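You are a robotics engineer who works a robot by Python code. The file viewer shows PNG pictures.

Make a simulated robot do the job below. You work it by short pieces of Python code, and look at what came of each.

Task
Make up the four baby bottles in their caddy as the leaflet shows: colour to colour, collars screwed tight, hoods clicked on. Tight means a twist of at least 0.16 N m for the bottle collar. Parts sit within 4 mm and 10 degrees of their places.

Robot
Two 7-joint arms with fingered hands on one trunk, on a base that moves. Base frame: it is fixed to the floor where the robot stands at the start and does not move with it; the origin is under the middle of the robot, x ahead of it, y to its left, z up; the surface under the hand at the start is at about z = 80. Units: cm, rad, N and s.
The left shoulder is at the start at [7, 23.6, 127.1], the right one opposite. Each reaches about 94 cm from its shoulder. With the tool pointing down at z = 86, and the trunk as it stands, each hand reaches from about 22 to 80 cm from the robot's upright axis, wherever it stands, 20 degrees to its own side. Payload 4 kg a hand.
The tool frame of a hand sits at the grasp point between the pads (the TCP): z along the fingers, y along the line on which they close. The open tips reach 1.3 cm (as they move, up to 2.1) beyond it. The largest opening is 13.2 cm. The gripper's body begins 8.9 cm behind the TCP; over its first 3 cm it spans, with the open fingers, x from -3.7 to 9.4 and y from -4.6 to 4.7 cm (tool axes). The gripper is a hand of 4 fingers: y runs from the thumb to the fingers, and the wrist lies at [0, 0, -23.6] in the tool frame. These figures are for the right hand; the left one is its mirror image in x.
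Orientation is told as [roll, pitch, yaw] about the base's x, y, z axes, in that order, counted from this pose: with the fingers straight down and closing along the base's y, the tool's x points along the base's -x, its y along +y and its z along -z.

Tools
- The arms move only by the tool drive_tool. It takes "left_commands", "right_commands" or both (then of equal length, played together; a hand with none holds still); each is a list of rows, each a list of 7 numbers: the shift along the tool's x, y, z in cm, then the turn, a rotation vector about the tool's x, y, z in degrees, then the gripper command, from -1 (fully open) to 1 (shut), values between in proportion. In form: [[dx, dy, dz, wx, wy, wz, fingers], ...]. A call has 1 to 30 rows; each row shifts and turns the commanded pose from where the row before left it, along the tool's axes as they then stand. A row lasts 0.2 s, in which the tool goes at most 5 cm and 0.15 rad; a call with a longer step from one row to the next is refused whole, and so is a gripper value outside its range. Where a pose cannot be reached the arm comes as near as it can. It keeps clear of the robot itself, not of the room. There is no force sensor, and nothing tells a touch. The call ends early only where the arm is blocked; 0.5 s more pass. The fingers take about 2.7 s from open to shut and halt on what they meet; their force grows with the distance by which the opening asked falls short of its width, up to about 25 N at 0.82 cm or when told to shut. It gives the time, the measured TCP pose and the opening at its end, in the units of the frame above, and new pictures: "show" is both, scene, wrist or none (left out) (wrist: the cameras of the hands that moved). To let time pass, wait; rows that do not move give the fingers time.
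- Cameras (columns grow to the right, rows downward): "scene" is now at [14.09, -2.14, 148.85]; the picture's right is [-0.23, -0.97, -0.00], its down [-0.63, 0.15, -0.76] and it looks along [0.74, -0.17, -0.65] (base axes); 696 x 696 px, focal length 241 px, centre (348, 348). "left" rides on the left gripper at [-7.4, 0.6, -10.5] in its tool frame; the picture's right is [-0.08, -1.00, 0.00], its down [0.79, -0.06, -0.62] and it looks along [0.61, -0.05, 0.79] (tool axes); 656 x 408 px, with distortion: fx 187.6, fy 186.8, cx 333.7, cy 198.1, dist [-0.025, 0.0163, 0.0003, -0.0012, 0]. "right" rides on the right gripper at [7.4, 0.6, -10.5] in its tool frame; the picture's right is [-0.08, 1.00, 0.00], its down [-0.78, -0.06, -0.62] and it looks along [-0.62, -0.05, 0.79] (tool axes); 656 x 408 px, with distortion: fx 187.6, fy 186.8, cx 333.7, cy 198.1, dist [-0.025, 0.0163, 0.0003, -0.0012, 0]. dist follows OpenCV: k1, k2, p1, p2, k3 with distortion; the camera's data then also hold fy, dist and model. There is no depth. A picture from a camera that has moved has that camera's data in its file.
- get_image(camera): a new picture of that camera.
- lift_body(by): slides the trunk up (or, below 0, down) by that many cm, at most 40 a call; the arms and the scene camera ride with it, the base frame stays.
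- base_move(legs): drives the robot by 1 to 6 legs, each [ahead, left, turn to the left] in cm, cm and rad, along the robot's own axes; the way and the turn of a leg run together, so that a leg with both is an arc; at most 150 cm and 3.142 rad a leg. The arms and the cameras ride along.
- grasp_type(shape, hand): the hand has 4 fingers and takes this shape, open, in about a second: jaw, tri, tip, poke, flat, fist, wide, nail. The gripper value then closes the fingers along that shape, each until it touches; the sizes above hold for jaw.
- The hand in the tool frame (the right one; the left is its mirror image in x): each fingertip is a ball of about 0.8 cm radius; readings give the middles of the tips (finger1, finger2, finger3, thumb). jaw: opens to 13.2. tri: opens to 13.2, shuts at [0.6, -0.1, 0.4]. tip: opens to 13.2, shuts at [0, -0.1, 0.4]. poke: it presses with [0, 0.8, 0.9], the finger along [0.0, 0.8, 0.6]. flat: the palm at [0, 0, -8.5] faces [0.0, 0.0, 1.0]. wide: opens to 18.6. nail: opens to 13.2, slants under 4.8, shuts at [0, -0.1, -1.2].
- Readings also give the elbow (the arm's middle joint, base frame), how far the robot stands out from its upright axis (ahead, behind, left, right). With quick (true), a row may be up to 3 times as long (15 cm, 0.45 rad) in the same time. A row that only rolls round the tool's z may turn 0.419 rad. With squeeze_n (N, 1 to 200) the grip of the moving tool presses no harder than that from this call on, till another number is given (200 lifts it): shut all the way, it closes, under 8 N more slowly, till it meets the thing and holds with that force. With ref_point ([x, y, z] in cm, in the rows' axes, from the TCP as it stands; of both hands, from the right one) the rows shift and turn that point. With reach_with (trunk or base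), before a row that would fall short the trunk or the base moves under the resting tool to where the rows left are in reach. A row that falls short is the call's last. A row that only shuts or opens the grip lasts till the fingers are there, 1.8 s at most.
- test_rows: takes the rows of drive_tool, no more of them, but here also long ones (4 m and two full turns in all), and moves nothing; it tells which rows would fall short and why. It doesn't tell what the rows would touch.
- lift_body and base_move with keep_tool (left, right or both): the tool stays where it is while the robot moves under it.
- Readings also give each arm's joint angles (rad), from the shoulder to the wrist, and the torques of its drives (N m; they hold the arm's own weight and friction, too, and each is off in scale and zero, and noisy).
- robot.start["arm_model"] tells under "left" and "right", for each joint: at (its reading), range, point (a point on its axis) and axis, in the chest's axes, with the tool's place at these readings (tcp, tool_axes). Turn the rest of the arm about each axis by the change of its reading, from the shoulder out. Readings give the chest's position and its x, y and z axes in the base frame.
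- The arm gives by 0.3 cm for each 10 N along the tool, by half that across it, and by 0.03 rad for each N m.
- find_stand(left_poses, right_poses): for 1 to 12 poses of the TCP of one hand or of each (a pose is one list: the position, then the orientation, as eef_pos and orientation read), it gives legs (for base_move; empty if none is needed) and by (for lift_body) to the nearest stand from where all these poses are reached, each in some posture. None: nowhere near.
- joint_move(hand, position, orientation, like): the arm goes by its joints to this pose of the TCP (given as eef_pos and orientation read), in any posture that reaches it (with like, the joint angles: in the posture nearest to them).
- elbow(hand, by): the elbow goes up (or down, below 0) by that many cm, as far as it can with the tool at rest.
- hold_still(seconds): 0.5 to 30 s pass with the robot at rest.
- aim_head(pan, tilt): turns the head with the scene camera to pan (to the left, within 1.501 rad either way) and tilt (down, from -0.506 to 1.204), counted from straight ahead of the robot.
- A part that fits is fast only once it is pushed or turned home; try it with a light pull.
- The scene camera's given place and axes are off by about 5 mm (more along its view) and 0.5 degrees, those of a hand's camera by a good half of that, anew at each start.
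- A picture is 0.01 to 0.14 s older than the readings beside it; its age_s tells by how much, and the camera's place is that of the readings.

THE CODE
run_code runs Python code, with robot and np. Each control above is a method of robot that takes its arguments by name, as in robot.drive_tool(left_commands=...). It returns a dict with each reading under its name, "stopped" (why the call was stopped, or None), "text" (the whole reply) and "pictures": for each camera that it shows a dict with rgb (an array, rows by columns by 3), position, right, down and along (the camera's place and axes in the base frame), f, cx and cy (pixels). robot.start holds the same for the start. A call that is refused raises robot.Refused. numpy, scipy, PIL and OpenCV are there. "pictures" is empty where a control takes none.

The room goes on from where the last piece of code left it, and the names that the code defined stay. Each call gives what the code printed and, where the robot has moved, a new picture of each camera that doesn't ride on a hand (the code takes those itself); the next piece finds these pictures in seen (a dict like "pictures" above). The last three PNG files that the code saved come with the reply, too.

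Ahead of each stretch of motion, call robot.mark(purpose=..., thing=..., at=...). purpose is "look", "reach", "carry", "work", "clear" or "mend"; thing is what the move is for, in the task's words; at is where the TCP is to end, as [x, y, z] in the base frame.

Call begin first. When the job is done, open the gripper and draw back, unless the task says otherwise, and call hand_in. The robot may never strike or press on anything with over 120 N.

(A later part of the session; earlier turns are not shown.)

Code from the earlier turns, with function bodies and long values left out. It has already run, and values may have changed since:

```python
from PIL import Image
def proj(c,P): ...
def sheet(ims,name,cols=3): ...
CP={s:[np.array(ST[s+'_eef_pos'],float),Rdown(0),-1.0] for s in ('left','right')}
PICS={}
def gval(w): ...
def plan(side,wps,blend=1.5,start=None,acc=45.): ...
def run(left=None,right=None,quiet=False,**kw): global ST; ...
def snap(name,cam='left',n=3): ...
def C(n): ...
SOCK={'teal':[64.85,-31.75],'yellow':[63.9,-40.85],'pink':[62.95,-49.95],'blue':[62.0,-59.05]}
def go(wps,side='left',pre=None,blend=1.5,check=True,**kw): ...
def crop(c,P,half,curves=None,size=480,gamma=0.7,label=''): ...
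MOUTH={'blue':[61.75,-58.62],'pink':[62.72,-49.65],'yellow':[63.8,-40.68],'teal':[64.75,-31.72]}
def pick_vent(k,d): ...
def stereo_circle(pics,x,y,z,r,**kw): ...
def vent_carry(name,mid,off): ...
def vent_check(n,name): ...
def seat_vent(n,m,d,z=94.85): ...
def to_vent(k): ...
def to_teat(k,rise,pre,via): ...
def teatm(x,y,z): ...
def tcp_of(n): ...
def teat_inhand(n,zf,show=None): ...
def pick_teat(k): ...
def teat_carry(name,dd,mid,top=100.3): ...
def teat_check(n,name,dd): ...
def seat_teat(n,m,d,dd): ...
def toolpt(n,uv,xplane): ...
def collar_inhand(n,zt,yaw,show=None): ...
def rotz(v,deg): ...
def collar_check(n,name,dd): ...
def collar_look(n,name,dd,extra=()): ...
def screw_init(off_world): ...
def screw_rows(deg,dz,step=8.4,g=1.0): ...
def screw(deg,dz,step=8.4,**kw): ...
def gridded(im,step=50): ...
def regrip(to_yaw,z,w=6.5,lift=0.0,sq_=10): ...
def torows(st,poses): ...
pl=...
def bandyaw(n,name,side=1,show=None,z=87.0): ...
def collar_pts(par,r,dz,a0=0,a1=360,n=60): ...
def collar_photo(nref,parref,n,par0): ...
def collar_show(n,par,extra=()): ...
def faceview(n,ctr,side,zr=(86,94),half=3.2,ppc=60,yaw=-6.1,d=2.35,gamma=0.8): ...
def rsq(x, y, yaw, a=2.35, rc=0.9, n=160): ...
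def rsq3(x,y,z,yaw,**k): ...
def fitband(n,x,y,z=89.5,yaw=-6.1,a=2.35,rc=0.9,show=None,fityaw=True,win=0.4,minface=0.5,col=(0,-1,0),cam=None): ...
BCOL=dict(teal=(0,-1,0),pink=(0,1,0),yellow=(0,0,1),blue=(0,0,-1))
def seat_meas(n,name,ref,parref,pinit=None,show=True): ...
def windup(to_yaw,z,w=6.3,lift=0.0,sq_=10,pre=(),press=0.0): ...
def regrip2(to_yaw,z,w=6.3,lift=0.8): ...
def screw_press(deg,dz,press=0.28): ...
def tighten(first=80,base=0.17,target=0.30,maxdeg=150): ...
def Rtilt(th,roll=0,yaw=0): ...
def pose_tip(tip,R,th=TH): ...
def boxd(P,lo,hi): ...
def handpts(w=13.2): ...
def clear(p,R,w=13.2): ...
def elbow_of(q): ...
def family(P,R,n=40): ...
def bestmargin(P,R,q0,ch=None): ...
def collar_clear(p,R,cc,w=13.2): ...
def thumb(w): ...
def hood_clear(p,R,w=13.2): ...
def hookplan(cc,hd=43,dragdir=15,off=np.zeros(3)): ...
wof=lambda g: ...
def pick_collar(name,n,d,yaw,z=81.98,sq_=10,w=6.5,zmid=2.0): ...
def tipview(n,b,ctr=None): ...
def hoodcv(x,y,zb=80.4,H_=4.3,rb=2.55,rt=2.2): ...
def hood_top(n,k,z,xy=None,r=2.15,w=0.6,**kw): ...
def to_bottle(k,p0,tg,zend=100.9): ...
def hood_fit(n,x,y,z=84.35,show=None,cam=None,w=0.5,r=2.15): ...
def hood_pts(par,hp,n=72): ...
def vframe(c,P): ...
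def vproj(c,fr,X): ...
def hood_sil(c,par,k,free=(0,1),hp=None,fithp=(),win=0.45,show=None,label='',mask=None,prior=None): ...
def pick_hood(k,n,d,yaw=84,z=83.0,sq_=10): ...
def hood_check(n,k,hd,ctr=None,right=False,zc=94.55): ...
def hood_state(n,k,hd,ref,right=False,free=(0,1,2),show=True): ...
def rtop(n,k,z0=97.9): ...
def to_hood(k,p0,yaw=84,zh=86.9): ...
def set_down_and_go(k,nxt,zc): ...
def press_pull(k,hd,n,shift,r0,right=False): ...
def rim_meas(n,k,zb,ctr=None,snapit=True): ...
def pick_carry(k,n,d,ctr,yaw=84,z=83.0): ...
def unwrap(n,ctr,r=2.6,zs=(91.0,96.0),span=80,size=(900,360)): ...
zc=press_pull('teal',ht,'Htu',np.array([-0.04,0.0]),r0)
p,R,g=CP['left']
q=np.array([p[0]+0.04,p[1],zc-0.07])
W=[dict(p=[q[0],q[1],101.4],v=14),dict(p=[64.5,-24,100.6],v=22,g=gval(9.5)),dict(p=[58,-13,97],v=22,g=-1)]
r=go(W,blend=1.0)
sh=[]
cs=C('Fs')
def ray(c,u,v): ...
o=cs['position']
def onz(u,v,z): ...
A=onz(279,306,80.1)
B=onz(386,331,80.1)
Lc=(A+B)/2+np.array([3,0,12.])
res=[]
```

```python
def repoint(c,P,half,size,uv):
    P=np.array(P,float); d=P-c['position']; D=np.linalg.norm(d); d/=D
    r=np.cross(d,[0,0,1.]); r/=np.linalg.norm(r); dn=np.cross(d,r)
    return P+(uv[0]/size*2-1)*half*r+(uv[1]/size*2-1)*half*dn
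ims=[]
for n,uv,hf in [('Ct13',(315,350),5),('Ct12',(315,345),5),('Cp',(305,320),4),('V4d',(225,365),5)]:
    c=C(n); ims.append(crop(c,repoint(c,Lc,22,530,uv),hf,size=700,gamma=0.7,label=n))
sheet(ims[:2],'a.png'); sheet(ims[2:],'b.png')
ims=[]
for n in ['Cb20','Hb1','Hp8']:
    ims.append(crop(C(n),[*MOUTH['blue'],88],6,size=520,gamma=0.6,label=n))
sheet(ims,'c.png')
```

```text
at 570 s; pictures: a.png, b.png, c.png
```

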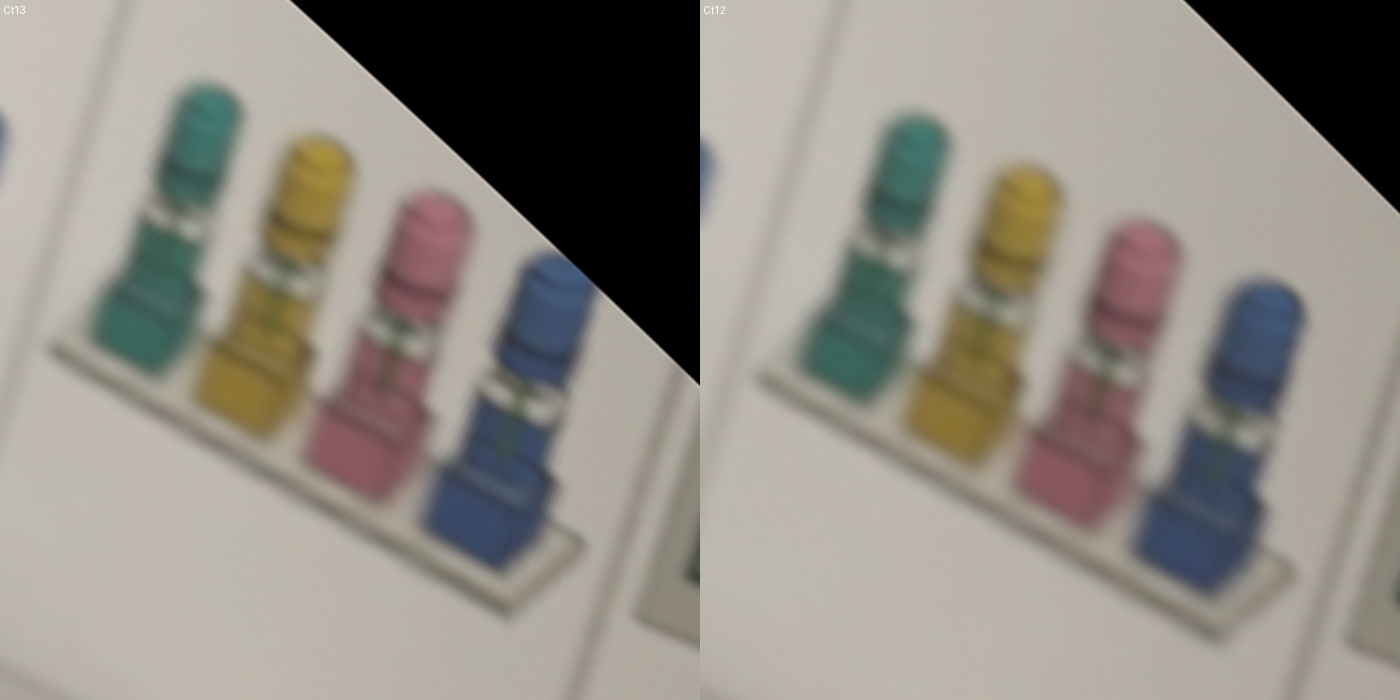

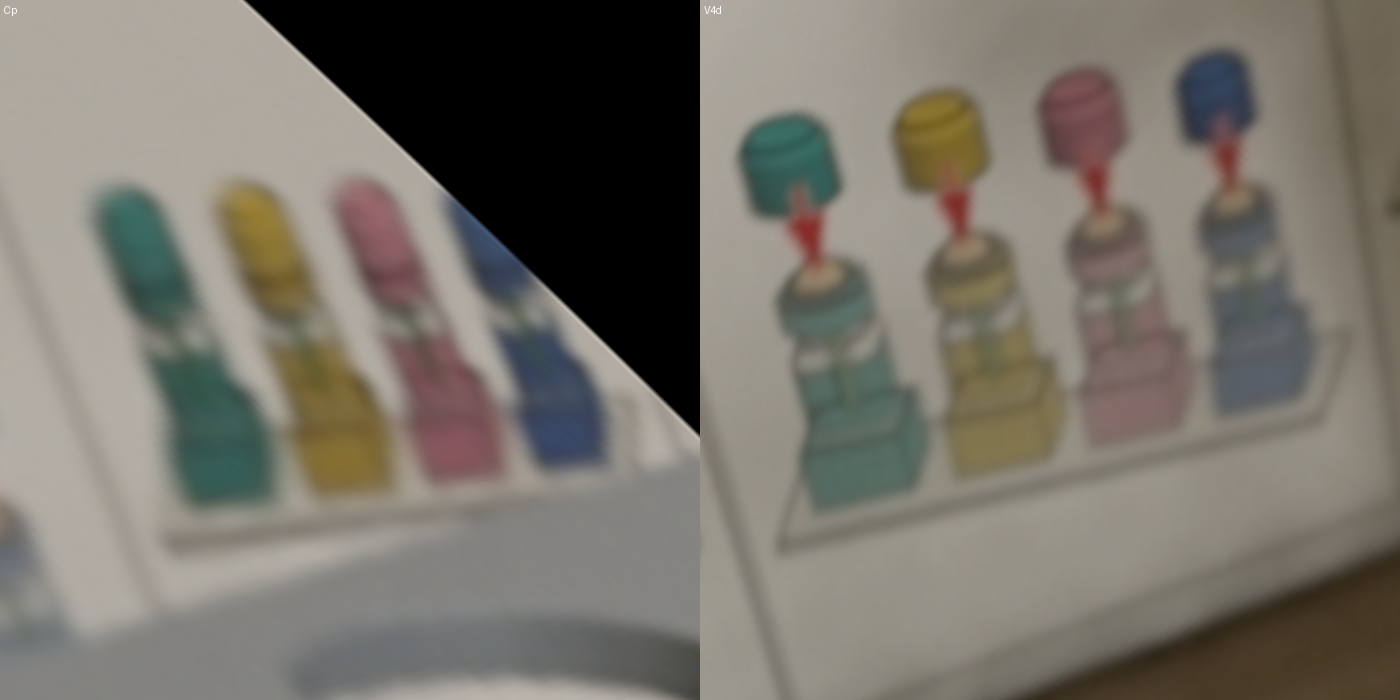

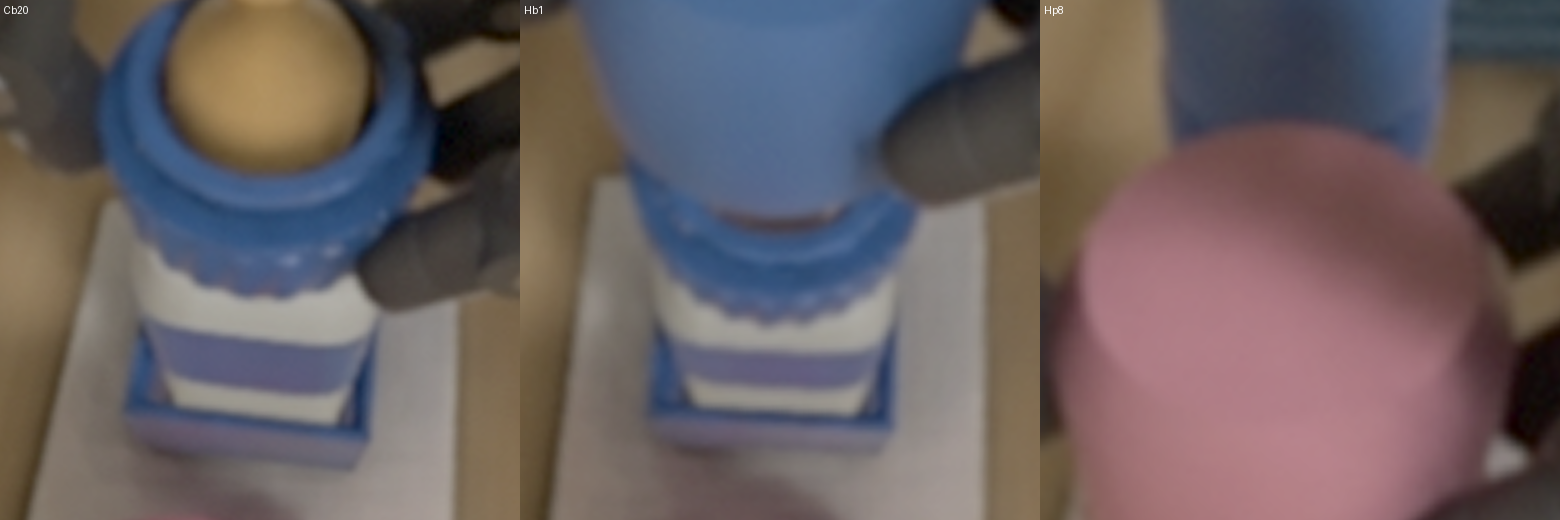

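```python
ims=[]
for k,n in [('teal','Htua'),('yellow','Hy5a'),('pink','Hp6'),('blue','Hb3')]:
    v,e=fitband(n,*SOCK[k],z=89.05,col=BCOL[k]); print(k,n,v,'band-sock',v[:2]-SOCK[k])
    ims.append(crop(C(n),[*SOCK[k],85],5,[rsq3(*SOCK[k],84.3,-6.2,a=3.05,rc=0.05),rsq3(v[0],v[1],89.05,v[2]),rsq3(v[0],v[1],84.3,v[2])],size=520,gamma=0.6,label=k))
sheet(ims[:2],'a.png'); sheet(ims[2:],'b.png')
ims=[]
for k,n in [('teal','F'),('blue','Fr'),('pink','Fr')]:
    v,e=fitband(n,*SOCK[k],z=89.05,col=BCOL[k],win=0.6); print(k,n,v,e)
    ims.append(crop(C(n),[*SOCK[k],85],5.5,[rsq3(*SOCK[k],84.3,-6.2,a=3.05,rc=0.05),rsq3(v[0],v[1],89.05,v[2]),rsq3(v[0],v[1],84.3,v[2])],size=520,gamma=0.6,label=k))
sheet(ims,'c.png')
```

```text
teal Htua [ 65.01 -31.74  -6.69] band-sock [ 0.21 -0.09]
yellow Hy5a [ 63.9  -40.82  -8.22] band-sock [ 0.07 -0.2 ]
pink Hp6 [ 62.74 -49.59  -6.35] band-sock [-0.12  0.01]
blue Hb3 [ 61.62 -58.68  -6.17] band-sock [-0.27 -0.11]
teal F [ 65.44 -32.75  -4.63] 0.030600326368718372
blue Fr [ 61.8  -58.06  -8.28] 0.02193585129442751
pink Fr [ 62.94 -48.64  -7.01] 0.025048653084787112
at 570 s; pictures: a.png, b.png, c.png
```

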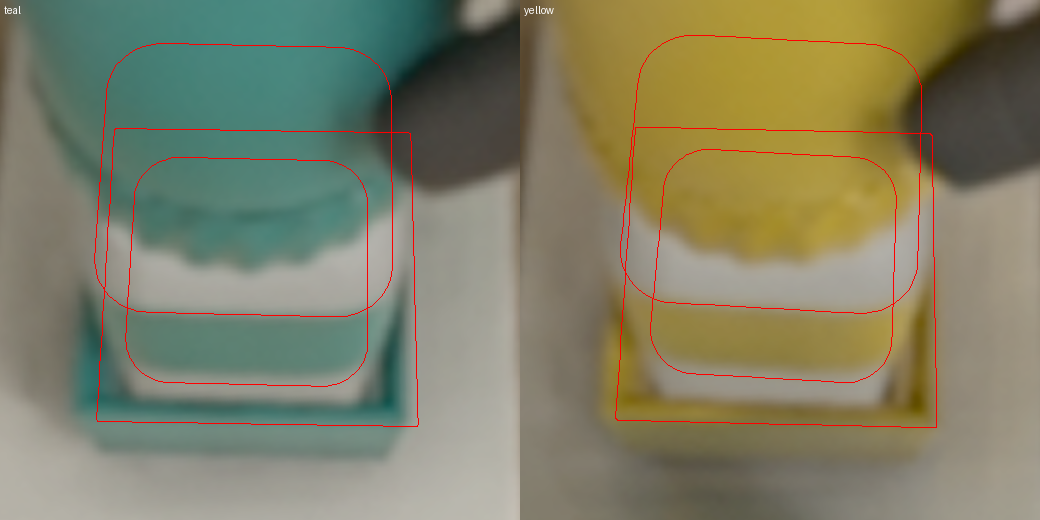

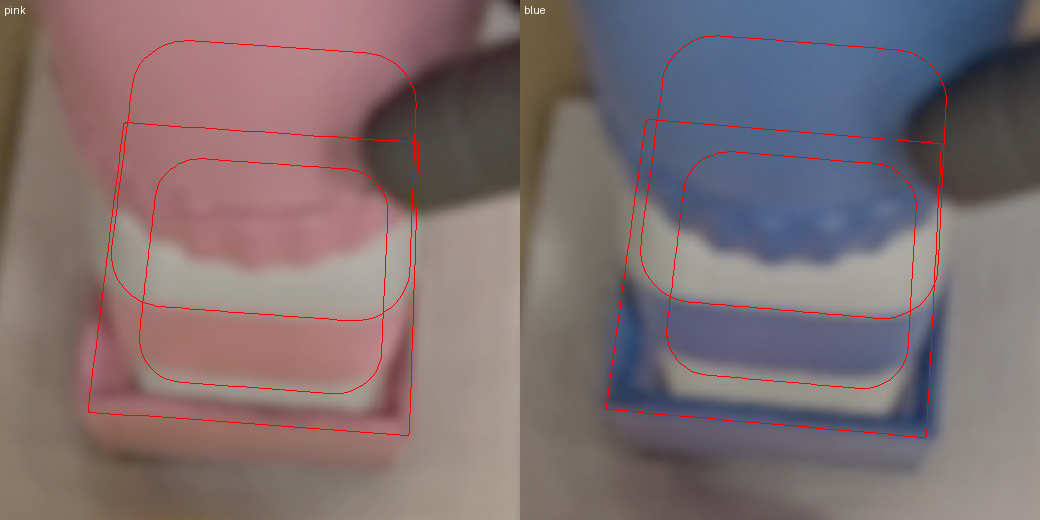

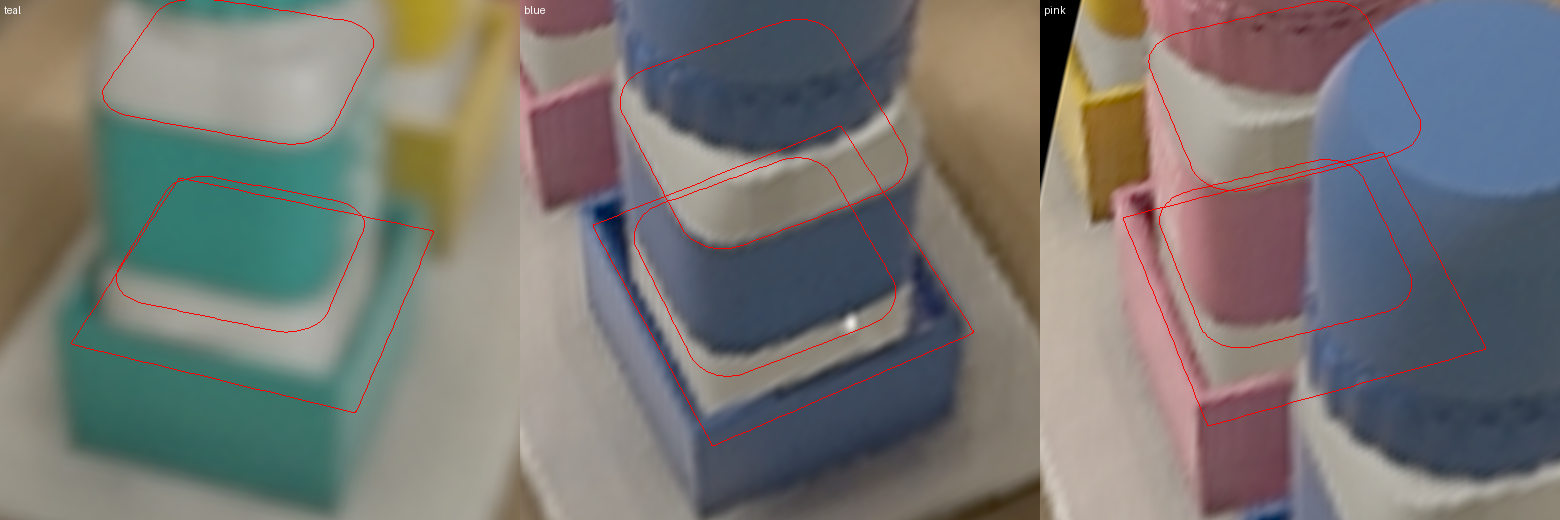

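Request:
hand_in()

```text
Handed in.
```

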